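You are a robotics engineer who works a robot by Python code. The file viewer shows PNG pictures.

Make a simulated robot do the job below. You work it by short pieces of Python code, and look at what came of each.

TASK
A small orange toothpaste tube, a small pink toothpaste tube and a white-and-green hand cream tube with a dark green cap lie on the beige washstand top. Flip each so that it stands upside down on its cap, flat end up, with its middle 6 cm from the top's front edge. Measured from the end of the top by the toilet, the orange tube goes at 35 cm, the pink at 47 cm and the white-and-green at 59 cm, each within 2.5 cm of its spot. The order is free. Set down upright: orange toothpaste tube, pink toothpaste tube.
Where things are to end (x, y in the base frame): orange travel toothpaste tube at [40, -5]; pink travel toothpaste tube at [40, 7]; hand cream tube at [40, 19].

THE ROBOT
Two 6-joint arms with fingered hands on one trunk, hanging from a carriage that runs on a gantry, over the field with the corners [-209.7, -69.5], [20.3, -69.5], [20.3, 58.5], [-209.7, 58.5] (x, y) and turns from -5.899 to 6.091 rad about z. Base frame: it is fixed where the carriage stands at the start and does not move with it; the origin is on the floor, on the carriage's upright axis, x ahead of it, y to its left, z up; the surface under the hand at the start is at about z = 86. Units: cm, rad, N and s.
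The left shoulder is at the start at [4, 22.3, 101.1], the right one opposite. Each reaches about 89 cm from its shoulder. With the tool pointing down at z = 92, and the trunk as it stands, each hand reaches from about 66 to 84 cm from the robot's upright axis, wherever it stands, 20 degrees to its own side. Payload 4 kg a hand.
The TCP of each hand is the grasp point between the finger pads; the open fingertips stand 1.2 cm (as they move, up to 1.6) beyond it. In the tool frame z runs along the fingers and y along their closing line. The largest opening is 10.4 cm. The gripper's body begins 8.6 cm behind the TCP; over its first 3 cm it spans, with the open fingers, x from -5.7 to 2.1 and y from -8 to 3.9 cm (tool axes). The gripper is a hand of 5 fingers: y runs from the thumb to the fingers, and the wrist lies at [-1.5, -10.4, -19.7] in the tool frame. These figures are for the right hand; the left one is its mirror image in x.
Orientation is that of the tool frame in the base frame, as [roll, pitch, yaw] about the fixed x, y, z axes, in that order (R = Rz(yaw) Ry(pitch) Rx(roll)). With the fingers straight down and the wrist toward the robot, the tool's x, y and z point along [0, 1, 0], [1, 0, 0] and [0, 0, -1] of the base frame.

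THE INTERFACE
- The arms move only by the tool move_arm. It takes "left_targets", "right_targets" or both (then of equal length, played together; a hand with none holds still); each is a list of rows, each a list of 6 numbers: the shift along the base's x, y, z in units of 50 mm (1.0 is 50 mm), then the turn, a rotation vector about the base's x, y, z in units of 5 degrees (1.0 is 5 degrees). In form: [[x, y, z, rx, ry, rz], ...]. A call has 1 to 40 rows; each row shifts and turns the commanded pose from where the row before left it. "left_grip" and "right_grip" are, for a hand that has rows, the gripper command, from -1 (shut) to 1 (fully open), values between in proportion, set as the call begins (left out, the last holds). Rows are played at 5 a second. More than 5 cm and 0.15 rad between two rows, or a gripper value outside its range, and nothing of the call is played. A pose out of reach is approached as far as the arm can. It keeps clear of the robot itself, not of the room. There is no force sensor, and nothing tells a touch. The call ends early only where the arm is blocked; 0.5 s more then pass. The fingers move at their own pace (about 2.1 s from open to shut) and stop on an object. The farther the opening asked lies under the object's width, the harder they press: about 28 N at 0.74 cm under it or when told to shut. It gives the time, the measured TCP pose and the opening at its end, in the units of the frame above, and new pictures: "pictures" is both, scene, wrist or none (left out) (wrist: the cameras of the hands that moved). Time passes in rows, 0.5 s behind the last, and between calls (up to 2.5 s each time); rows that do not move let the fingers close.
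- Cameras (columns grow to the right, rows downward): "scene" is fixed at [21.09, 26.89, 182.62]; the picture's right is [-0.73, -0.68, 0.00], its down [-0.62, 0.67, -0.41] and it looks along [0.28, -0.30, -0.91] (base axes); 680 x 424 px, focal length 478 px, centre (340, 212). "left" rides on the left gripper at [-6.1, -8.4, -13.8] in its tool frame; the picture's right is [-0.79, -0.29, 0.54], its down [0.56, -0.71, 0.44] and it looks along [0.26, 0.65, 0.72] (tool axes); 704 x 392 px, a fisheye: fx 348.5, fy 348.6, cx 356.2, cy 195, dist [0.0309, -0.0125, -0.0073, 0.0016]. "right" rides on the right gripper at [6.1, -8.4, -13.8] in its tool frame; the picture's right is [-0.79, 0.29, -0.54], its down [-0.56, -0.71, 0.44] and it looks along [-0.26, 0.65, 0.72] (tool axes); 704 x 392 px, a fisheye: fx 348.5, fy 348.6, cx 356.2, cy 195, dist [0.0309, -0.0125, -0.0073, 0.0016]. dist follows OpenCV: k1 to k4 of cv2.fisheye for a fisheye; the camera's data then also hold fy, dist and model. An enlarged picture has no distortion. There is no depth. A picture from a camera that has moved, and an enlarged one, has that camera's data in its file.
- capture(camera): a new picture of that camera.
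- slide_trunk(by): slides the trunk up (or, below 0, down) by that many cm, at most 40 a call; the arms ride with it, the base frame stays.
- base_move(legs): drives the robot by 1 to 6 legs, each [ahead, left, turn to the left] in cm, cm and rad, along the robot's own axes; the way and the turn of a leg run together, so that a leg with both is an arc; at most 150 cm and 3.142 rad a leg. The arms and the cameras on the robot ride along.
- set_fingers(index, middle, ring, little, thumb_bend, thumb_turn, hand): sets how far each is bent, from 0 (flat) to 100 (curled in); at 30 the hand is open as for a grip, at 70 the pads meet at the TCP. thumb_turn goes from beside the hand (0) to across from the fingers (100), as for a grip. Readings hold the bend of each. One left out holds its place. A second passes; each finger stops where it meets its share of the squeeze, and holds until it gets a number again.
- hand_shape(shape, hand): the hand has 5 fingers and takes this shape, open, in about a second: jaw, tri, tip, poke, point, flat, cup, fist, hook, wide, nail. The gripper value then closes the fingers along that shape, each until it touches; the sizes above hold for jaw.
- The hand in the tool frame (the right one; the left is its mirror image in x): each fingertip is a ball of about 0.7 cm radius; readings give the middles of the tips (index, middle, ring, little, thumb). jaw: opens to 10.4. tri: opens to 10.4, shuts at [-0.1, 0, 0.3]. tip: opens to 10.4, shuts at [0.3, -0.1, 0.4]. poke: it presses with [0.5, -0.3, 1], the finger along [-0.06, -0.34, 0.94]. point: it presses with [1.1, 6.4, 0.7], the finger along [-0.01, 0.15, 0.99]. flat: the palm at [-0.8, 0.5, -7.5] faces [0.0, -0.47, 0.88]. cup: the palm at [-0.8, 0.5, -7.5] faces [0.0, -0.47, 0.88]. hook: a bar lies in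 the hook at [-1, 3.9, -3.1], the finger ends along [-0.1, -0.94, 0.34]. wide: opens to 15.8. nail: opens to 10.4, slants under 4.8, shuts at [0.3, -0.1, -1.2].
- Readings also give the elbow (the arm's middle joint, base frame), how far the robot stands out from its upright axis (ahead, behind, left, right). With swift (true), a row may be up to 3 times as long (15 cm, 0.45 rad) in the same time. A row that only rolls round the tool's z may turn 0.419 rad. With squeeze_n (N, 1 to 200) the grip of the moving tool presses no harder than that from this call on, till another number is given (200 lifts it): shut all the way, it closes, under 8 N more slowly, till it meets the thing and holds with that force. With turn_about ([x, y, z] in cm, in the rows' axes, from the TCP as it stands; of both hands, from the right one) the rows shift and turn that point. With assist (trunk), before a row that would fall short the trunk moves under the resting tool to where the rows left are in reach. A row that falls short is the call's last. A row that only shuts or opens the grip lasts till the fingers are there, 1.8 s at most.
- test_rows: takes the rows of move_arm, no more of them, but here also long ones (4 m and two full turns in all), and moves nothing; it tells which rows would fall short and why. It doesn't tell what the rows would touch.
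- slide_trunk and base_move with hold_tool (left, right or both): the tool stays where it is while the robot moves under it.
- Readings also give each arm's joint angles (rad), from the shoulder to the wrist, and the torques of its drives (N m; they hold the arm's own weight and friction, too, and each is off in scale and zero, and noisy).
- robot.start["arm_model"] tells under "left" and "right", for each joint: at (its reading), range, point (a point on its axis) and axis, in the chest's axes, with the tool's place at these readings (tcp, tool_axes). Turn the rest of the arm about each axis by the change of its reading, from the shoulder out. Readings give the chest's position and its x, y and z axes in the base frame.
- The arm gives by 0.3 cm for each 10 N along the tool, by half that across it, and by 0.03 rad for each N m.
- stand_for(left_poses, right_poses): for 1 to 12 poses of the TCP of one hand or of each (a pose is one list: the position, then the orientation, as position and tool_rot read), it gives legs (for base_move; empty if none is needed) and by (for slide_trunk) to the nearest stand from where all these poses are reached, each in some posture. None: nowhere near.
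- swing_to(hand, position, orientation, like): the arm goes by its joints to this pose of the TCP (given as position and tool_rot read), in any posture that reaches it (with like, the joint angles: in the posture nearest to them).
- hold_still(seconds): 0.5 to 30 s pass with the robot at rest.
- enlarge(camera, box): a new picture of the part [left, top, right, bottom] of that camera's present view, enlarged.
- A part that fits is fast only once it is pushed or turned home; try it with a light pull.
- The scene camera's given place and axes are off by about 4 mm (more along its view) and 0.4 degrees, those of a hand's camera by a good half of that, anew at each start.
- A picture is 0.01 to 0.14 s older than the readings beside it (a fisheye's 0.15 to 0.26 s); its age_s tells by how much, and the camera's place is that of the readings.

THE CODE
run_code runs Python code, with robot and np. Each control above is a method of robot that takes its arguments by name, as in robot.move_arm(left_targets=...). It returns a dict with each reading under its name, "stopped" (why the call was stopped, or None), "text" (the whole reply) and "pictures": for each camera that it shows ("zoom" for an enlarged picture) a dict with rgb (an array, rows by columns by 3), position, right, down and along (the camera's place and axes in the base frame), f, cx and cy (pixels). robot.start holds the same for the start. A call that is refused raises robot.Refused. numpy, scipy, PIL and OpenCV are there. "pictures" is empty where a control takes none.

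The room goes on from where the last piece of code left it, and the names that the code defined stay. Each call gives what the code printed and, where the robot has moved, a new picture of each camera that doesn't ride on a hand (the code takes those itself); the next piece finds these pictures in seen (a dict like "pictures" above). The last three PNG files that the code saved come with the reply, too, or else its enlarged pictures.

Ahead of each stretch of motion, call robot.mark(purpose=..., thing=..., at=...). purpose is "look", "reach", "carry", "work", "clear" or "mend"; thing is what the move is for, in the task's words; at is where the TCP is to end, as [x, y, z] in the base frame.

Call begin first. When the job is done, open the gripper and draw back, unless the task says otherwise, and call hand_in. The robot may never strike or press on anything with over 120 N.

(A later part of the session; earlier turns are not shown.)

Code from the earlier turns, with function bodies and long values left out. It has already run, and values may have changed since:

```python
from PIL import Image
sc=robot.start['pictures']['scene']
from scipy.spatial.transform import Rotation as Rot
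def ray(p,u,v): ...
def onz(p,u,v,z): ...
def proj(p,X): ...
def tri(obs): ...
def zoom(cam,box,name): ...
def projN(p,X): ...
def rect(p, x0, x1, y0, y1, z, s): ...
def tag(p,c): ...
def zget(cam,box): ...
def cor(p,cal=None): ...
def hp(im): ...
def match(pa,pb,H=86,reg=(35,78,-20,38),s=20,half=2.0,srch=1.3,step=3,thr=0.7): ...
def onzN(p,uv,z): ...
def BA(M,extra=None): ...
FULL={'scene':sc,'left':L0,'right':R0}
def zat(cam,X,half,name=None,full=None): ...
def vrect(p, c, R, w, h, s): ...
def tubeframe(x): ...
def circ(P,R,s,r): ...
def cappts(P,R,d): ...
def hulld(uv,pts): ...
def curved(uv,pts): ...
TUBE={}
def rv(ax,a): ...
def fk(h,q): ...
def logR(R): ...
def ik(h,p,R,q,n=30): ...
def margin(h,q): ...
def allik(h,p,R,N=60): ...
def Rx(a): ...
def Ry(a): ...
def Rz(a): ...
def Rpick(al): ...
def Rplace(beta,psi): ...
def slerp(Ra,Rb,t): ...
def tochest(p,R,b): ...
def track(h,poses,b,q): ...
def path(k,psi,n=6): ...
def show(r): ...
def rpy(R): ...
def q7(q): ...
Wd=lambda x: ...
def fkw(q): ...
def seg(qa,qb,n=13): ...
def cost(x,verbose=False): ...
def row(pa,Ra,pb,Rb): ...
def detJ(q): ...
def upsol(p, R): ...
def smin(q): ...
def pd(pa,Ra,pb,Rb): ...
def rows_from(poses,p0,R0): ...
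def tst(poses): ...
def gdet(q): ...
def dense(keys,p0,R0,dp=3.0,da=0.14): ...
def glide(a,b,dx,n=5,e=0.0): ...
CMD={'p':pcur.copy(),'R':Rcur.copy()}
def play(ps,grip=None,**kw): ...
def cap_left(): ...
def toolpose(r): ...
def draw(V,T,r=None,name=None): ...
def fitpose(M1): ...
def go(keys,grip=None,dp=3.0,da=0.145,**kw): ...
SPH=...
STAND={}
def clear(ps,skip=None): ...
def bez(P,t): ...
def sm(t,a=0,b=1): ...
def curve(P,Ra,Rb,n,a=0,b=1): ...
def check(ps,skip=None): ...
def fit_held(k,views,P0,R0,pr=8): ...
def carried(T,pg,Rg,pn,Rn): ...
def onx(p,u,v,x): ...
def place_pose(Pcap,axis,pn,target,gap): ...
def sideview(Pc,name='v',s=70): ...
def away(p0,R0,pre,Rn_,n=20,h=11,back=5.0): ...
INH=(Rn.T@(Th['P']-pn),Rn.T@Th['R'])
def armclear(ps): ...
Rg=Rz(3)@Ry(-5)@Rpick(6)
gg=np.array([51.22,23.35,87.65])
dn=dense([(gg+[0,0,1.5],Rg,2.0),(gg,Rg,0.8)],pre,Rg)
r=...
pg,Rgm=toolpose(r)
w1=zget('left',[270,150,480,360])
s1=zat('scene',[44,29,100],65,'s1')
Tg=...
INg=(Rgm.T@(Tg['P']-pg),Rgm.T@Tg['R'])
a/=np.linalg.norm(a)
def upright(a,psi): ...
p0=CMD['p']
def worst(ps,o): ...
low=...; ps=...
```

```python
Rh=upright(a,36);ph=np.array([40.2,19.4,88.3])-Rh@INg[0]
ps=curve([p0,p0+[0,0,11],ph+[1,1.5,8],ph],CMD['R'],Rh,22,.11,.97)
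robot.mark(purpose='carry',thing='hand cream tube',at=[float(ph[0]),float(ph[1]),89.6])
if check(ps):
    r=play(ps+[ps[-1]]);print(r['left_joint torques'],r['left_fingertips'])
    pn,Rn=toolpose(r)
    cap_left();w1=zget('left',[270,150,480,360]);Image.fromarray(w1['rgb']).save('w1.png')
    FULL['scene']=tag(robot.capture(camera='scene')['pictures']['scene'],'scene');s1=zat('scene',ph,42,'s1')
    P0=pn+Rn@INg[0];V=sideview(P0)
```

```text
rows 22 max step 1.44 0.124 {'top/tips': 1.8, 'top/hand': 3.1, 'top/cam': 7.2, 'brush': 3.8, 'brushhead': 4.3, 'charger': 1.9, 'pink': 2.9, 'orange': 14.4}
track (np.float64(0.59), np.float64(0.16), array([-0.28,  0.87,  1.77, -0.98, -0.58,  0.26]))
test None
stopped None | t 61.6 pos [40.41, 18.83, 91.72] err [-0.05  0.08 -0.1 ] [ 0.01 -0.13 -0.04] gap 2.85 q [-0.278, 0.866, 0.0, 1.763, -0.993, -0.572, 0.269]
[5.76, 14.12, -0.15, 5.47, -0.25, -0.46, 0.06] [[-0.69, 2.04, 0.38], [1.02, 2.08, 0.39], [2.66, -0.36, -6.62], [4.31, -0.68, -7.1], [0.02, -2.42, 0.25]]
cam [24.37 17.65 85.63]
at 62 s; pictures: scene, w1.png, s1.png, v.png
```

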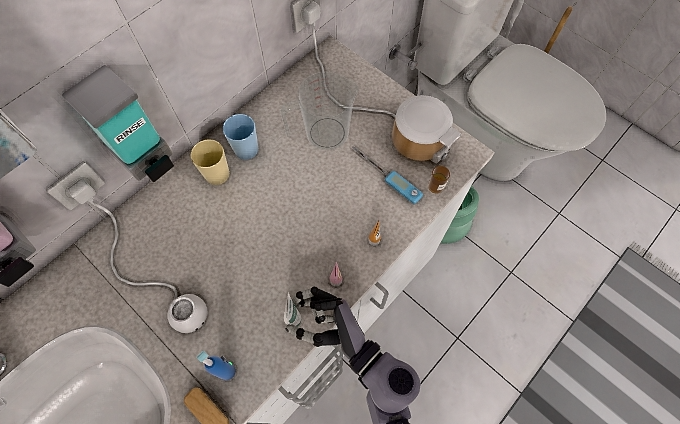

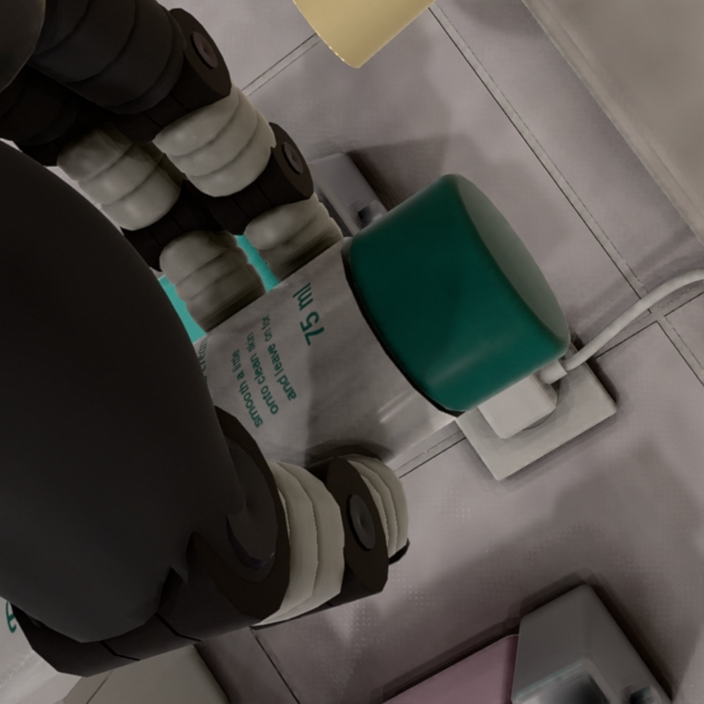

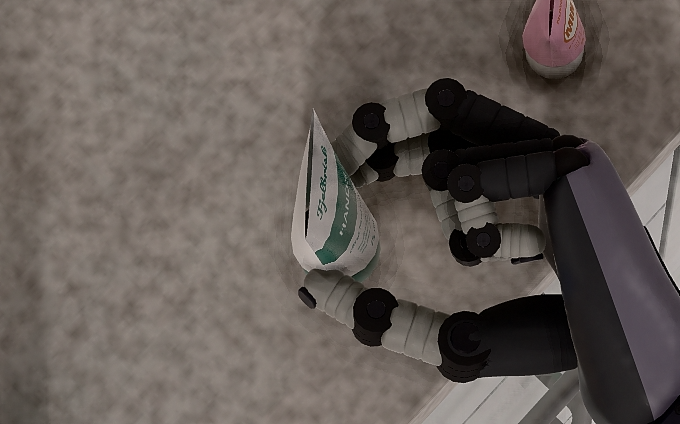

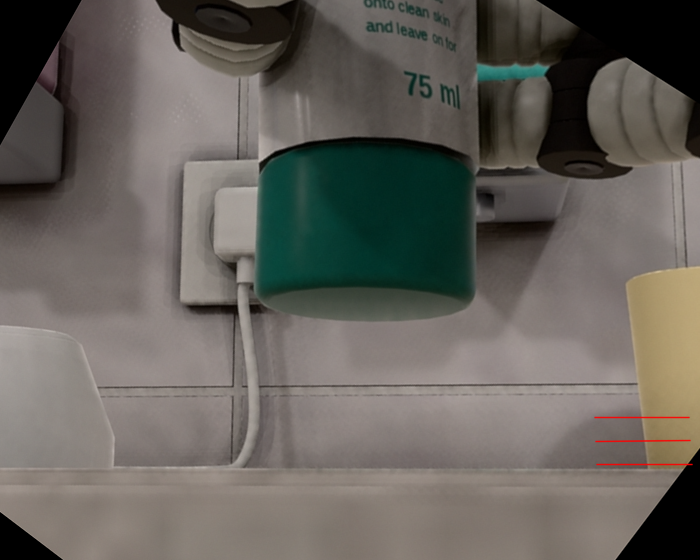

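```python
Th=fit_held('g',[(w1,dict(cap=[(385,214),(430,186),(490,397),(540,367),(490,199),(530,250),(562,313)],sh=[(350,280),(378,340),(425,396)])),(s1,dict(cr=[(314,107),(305,240)],cap=[(380,245)]))],P0,Rn@INg[1])
draw(w1,Th,None,'w1');draw(s1,Th,None,'s1')
e=onx(V,350,467,34.45);print('edge',e,'gap',Th['P'][2]-e[2], 'TCP over cap',pn[2]-Th['P'][2])
im=draw(V,Th,None,'v')
```

```text
P [40.38 19.29 88.14] axis [ 0.02 -0.01  1.  ] tilt deg 1.2 shift [ 0.22 -0.19 -0.05] scene off [-0.09 -0.08 -0.04] rms 0.87 sd [0.09 0.02 0.03] [0.51 0.36 0.4 ]
edge [34.45 18.82 85.78] gap 2.365045086466921 TCP over cap 3.5758872315369103
at 62 s; pictures: w1.png, s1.png, v.png
```

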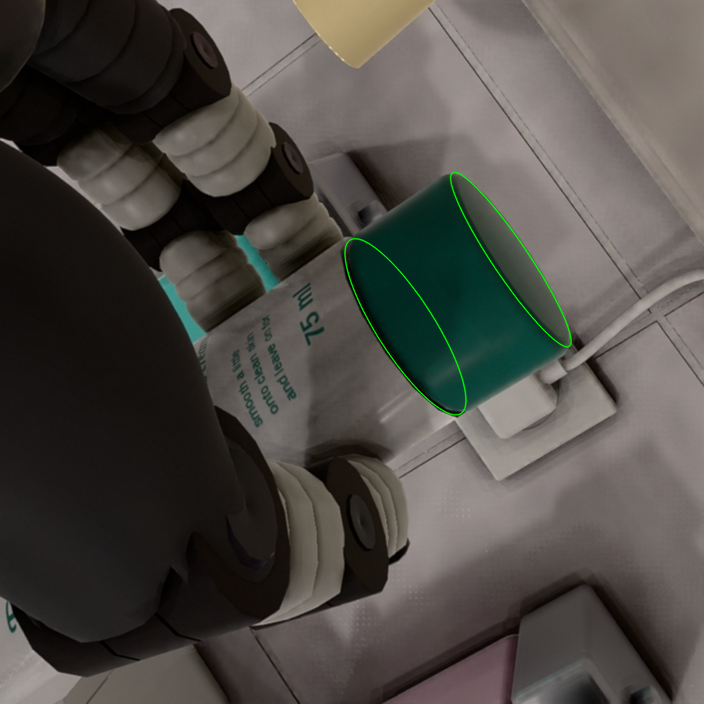

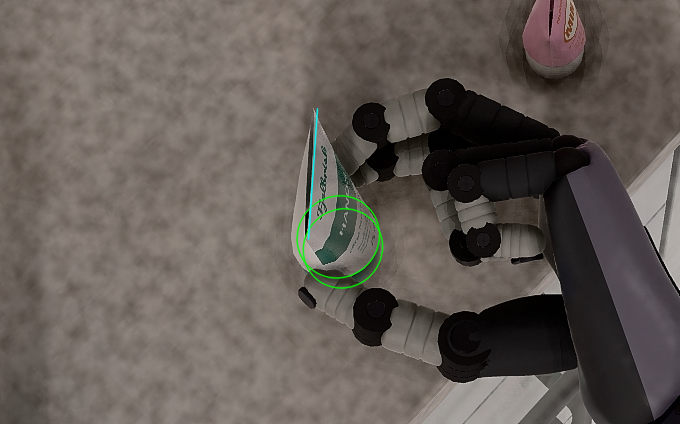

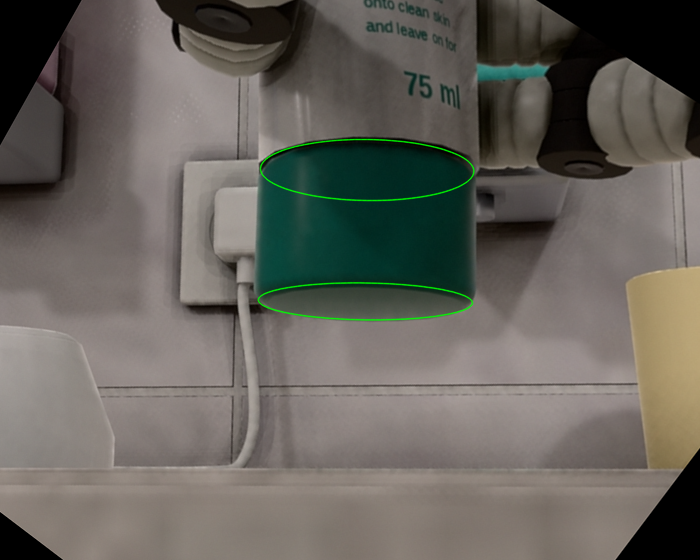

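```python
pp,Rp=place_pose(Th['P'],Th['R'][:,2],pn,(40.2,19.3),2.35)
ps=dense([(pp+[0,0,.7],Rp,.85,.04),(pp+[0,0,.2],Rp,.55),(pp,Rp,.25)],CMD['p'],CMD['R'])
robot.mark(purpose='carry',thing='hand cream tube',at=list(map(float,pp)))
if check(ps):
    r=play(ps+[ps[-1]]);print(r['left_joint torques'])
    cap_left();Pc,Rc=carried(Th,pn,Rn,*toolpose(r));print(Pc,Rc[:,2]);V=sideview(Pc)
    FULL['scene']=tag(robot.capture(camera='scene')['pictures']['scene'],'scene');s1=zat('scene',ph,42,'s1')
    print(onx(V,350,200,34.45))
```

```text
rows 4 max step 0.83 0.011 {'top/tips': 1.9, 'top/hand': 0.8, 'top/cam': 7.4, 'brush': 11.5, 'brushhead': 12.3, 'charger': 16.5, 'pink': 3.2, 'orange': 14.5}
track (np.float64(0.77), np.float64(0.17), array([-0.28,  0.83,  1.7 , -1.14, -0.54,  0.41]))
test None
stopped None | t 63.0 pos [40.26, 18.89, 89.73] err [0.03 0.08 0.25] [-0.16 -0.39 -0.23] gap 2.81 q [-0.276, 0.827, 0.0, 1.695, -1.157, -0.541, 0.422]
[4.2, 11.29, -0.39, 3.58, 0.4, 0.04, 0.23]
[40.3  19.29 86.15] [-0.  0.  1.]
cam [24.35 17.51 83.11]
[34.45 18.63 85.97]
at 63 s; pictures: scene, v.png, s1.png
```

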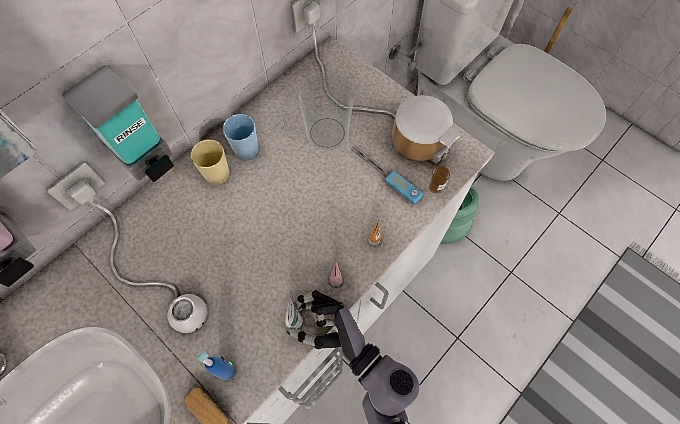

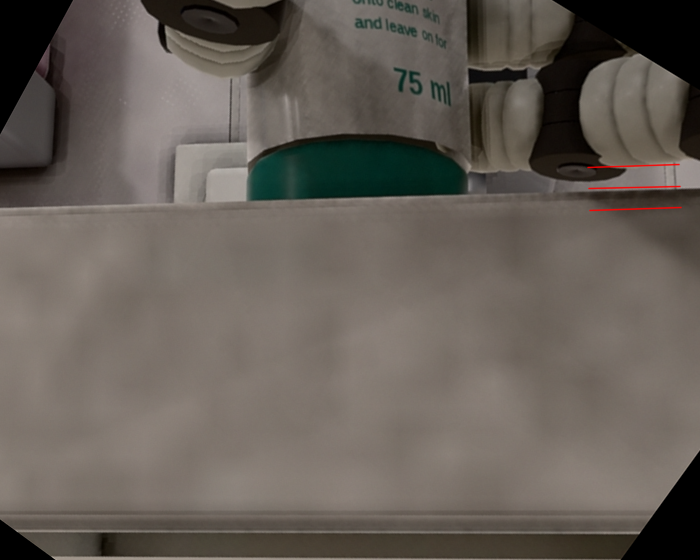

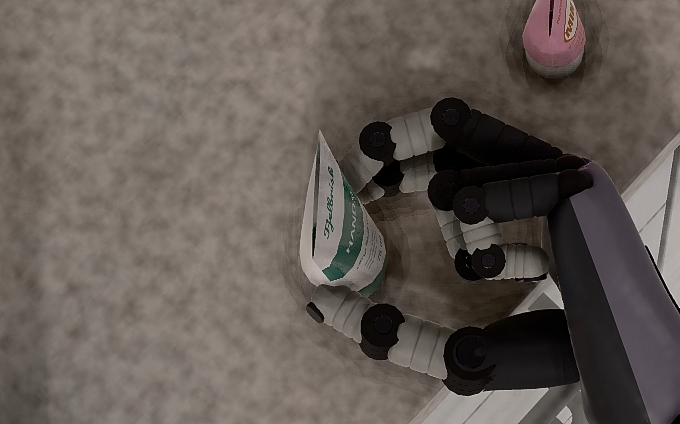

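```python
STAND['cream']=(40.25,19.3,97.6,1.8)
SPH[:3,1]=[4.1,4.1,-4.1];SPH[3,1]=4.9
p0=CMD['p'];R0c=CMD['R'];d=-np.array([np.cos(np.radians(24)),np.sin(np.radians(24)),0])
first=[(p0+d*1.0+[0,0,.4],R0c),(p0+d*2.4+[0,0,1.0],R0c),(p0+d*4.3+[0,0,1.9],R0c),(p0+d*6.5+[0,0,3.2],R0c),(p0+d*6.5+[-2.5,0,4.8],R0c)]
pe=first[-1][0];last=[(pe+[-2,0,1.5],R0c),(pe+[-3.5,0,2.8],R0c),(pe+[-4.5,0,3.6],R0c)]
print(clear([(p0,R0c)]+first),last[-1][0])
if check(first+last):
    robot.mark(purpose='clear',thing='hand cream tube',at=list(map(float,last[-1][0])))
    r=play([(p0,R0c)],grip=0.25)
    r=play(first)
    r=play(last+[last[-1]]*2,grip=1);show(r)
    FULL['scene']=tag(robot.capture(camera='scene')['pictures']['scene'],'scene');s1=zat('scene',[40.2,7.3,90],75,'s1')
    L7=cap_left();Image.fromarray(L7['rgb']).save('w.png')
```

```text
{'top/tips': 1.9, 'top/hand': 0.8, 'top/cam': 7.4, 'brush': 10.7, 'brushhead': 11.5, 'charger': 16.7, 'pink': 2.2, 'orange': 13.3, 'cream': 1.1} [27.29 16.17 97.88]
rows 8 max step 2.97 0.0 {'top/tips': 2.3, 'top/hand': 1.2, 'top/cam': 8.3, 'brush': 11.4, 'brushhead': 12.2, 'charger': 17.7, 'pink': 2.2, 'orange': 13.3, 'cream': 1.4}
track None
test row 7, 8 (row 7: the arm can't take that pose from this posture; short by 2.0 cm and 0.0 rad; the last pose is in reach with the trunk moved by 5.0 cm; with assist the robot looks for a place from which the rows are in reach)
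at 63 s; pictures: scene
```

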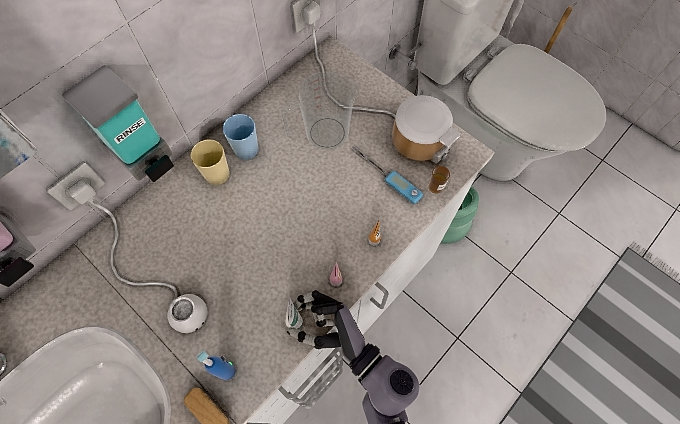

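```python
last=[(pe+[-1.5,-1.5,1.5],R0c),(pe+[-2.8,-3.5,2.8],R0c),(pe+[-3.6,-5,3.6],R0c)]
if check(first+last):
    robot.mark(purpose='clear',thing='hand cream tube',at=list(map(float,last[-1][0])))
    r=play([(p0,R0c)],grip=0.25)
    r=play(first)
    r=play(last+[last[-1]],grip=1);show(r)
    FULL['scene']=tag(robot.capture(camera='scene')['pictures']['scene'],'scene');s1=zat('scene',[40.2,7.3,90],75,'s1')
    L7=cap_left();Image.fromarray(L7['rgb']).save('w.png')
```

```text
rows 8 max step 2.97 0.0 {'top/tips': 2.3, 'top/hand': 1.2, 'top/cam': 8.3, 'brush': 11.4, 'brushhead': 12.2, 'charger': 17.7, 'pink': 2.2, 'orange': 12.8, 'cream': 1.4}
track (np.float64(0.2), np.float64(0.1), array([-0.41,  0.59,  2.31, -0.84, -0.82, -0.3 ]))
test None
stopped None | t 64.5 pos [40.32, 18.89, 89.66] err [0.09 0.08 0.18] [-0.21 -0.22 -0.12] gap 6.5 q [-0.276, 0.826, 0.0, 1.693, -1.155, -0.539, 0.421]
stopped None | t 66.0 pos [31.8, 16.06, 94.39] err [ 0.01 -0.11  0.11] [-0.11 -0.19 -0.17] gap 6.54 q [-0.571, 1.011, 0.0, 2.089, -0.99, -0.885, 0.337]
stopped None | t 67.3 pos [28.22, 11.36, 98.02] err [0.03 0.19 0.14] [ 0.05 -0.37  0.11] gap 9.92 q [-0.41, 0.602, 0.0, 2.304, -0.852, -0.817, -0.278]
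stopped None
t 67.3
left_position [28.22, 11.36, 98.02]
left_tool_rot [0.203, -1.538, -2.714]
left_finger_gap 9.92
left_shape tri
left_bend [30.0, 30.0, 95.0, 96.0, 33.0, 97.0]
left_fingertips [[-1.1, 5.76, 0.3], [0.96, 5.89, 0.36], [2.57, -0.69, -5.52], [4.22, -1.0, -6.19], [0.01, -5.87, 0.2]]
left_joint angles [-0.41, 0.602, 0.0, 2.304, -0.852, -0.817, -0.278]
left_joint torques [2.58, 8.57, -0.13, 6.02, -0.98, 0.33, 0.2]
robot x, y, heading [-29.04, -12.03, -0.427]
chest position [-28.91, -12.08, 115.95]
at 67 s; pictures: scene, s1.png, w.png
```

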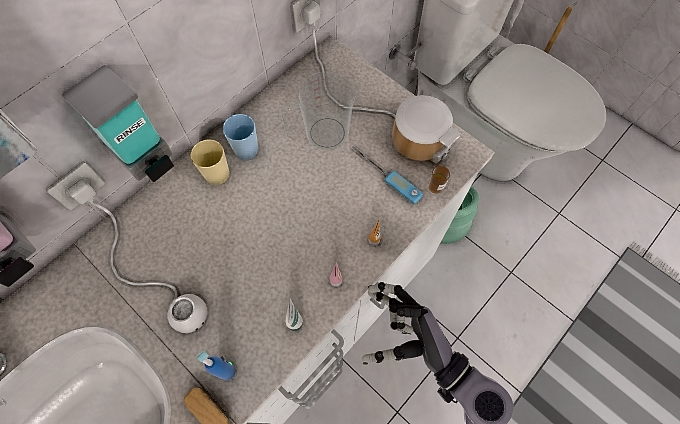

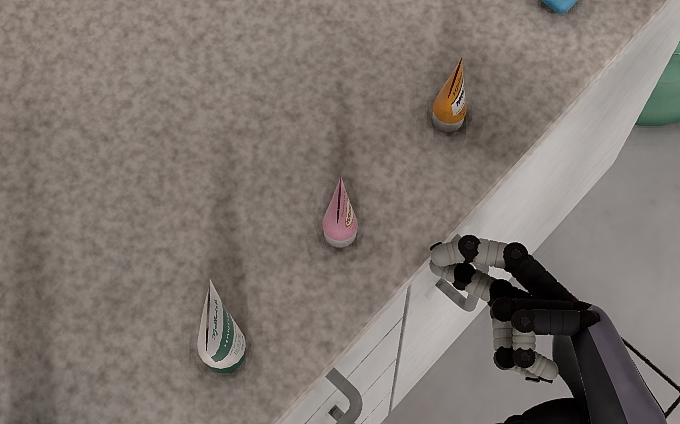

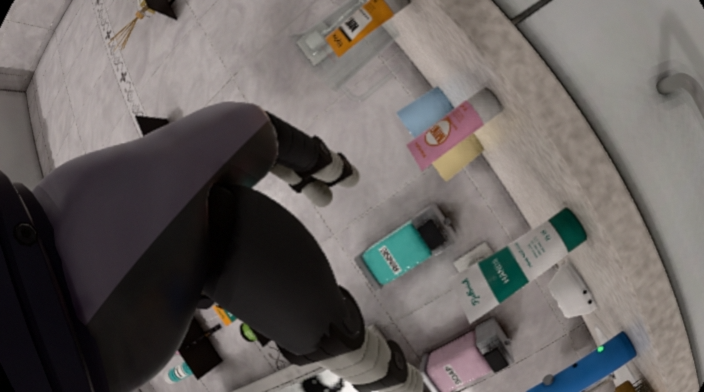

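```python
q=cor(s1)
for nm,cr,L in(('orange',[(461,58),(448,97)],8),('pink',[(341,177),(338,226)],8),('cream',[(211,279),(206,349)],11.5)):
    c=np.mean([onz(q,u,v,86+L) for u,v in cr],0);print(nm,c,'from edge',round(c[0]-34.25,1),'from end',round(c[1]+39.7,1))
qs=cor(FULL['scene']);print('corner',onz(qs,495,153,86),'edge',onz(q,560,125,86),onz(q,300,397,86))
a0=sc['rgb'];a1=FULL['scene']['rgb']
Image.fromarray(np.vstack([a0,a1])).save('cmp.png')
```

```text
orange [40.37 -4.52 94.  ] from edge 6.1 from end 35.2
pink [40.08  7.62 94.  ] from edge 5.8 from end 47.3
cream [40.31 19.34 97.5 ] from edge 6.1 from end 59.0
corner [ 34.15 -40.13  86.  ] edge [33.75 -9.89 86.  ] [34.16 18.04 86.  ]
at 67 s; pictures: cmp.png
```

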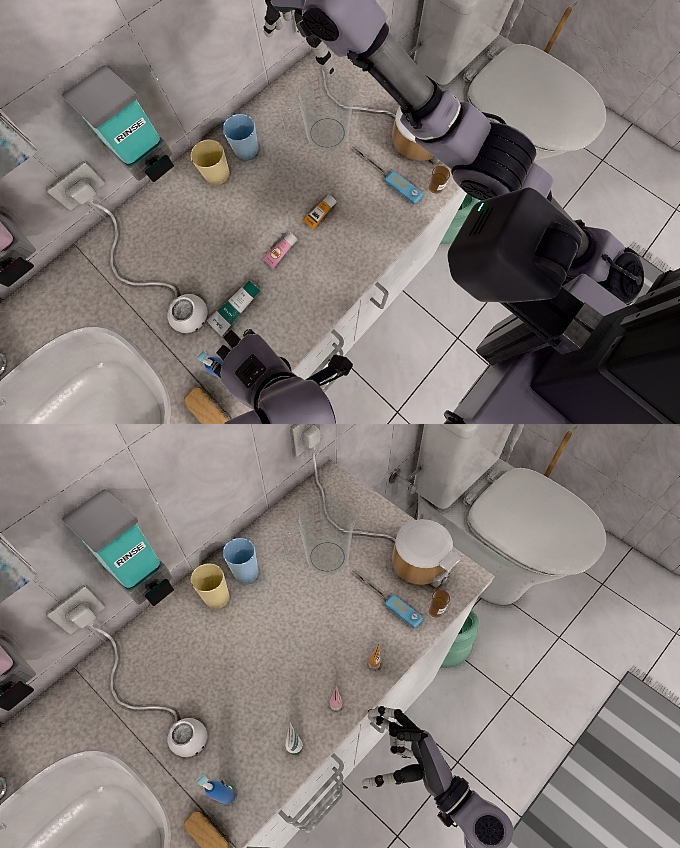

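Request:
hand_in()

```text
Handed in.
```

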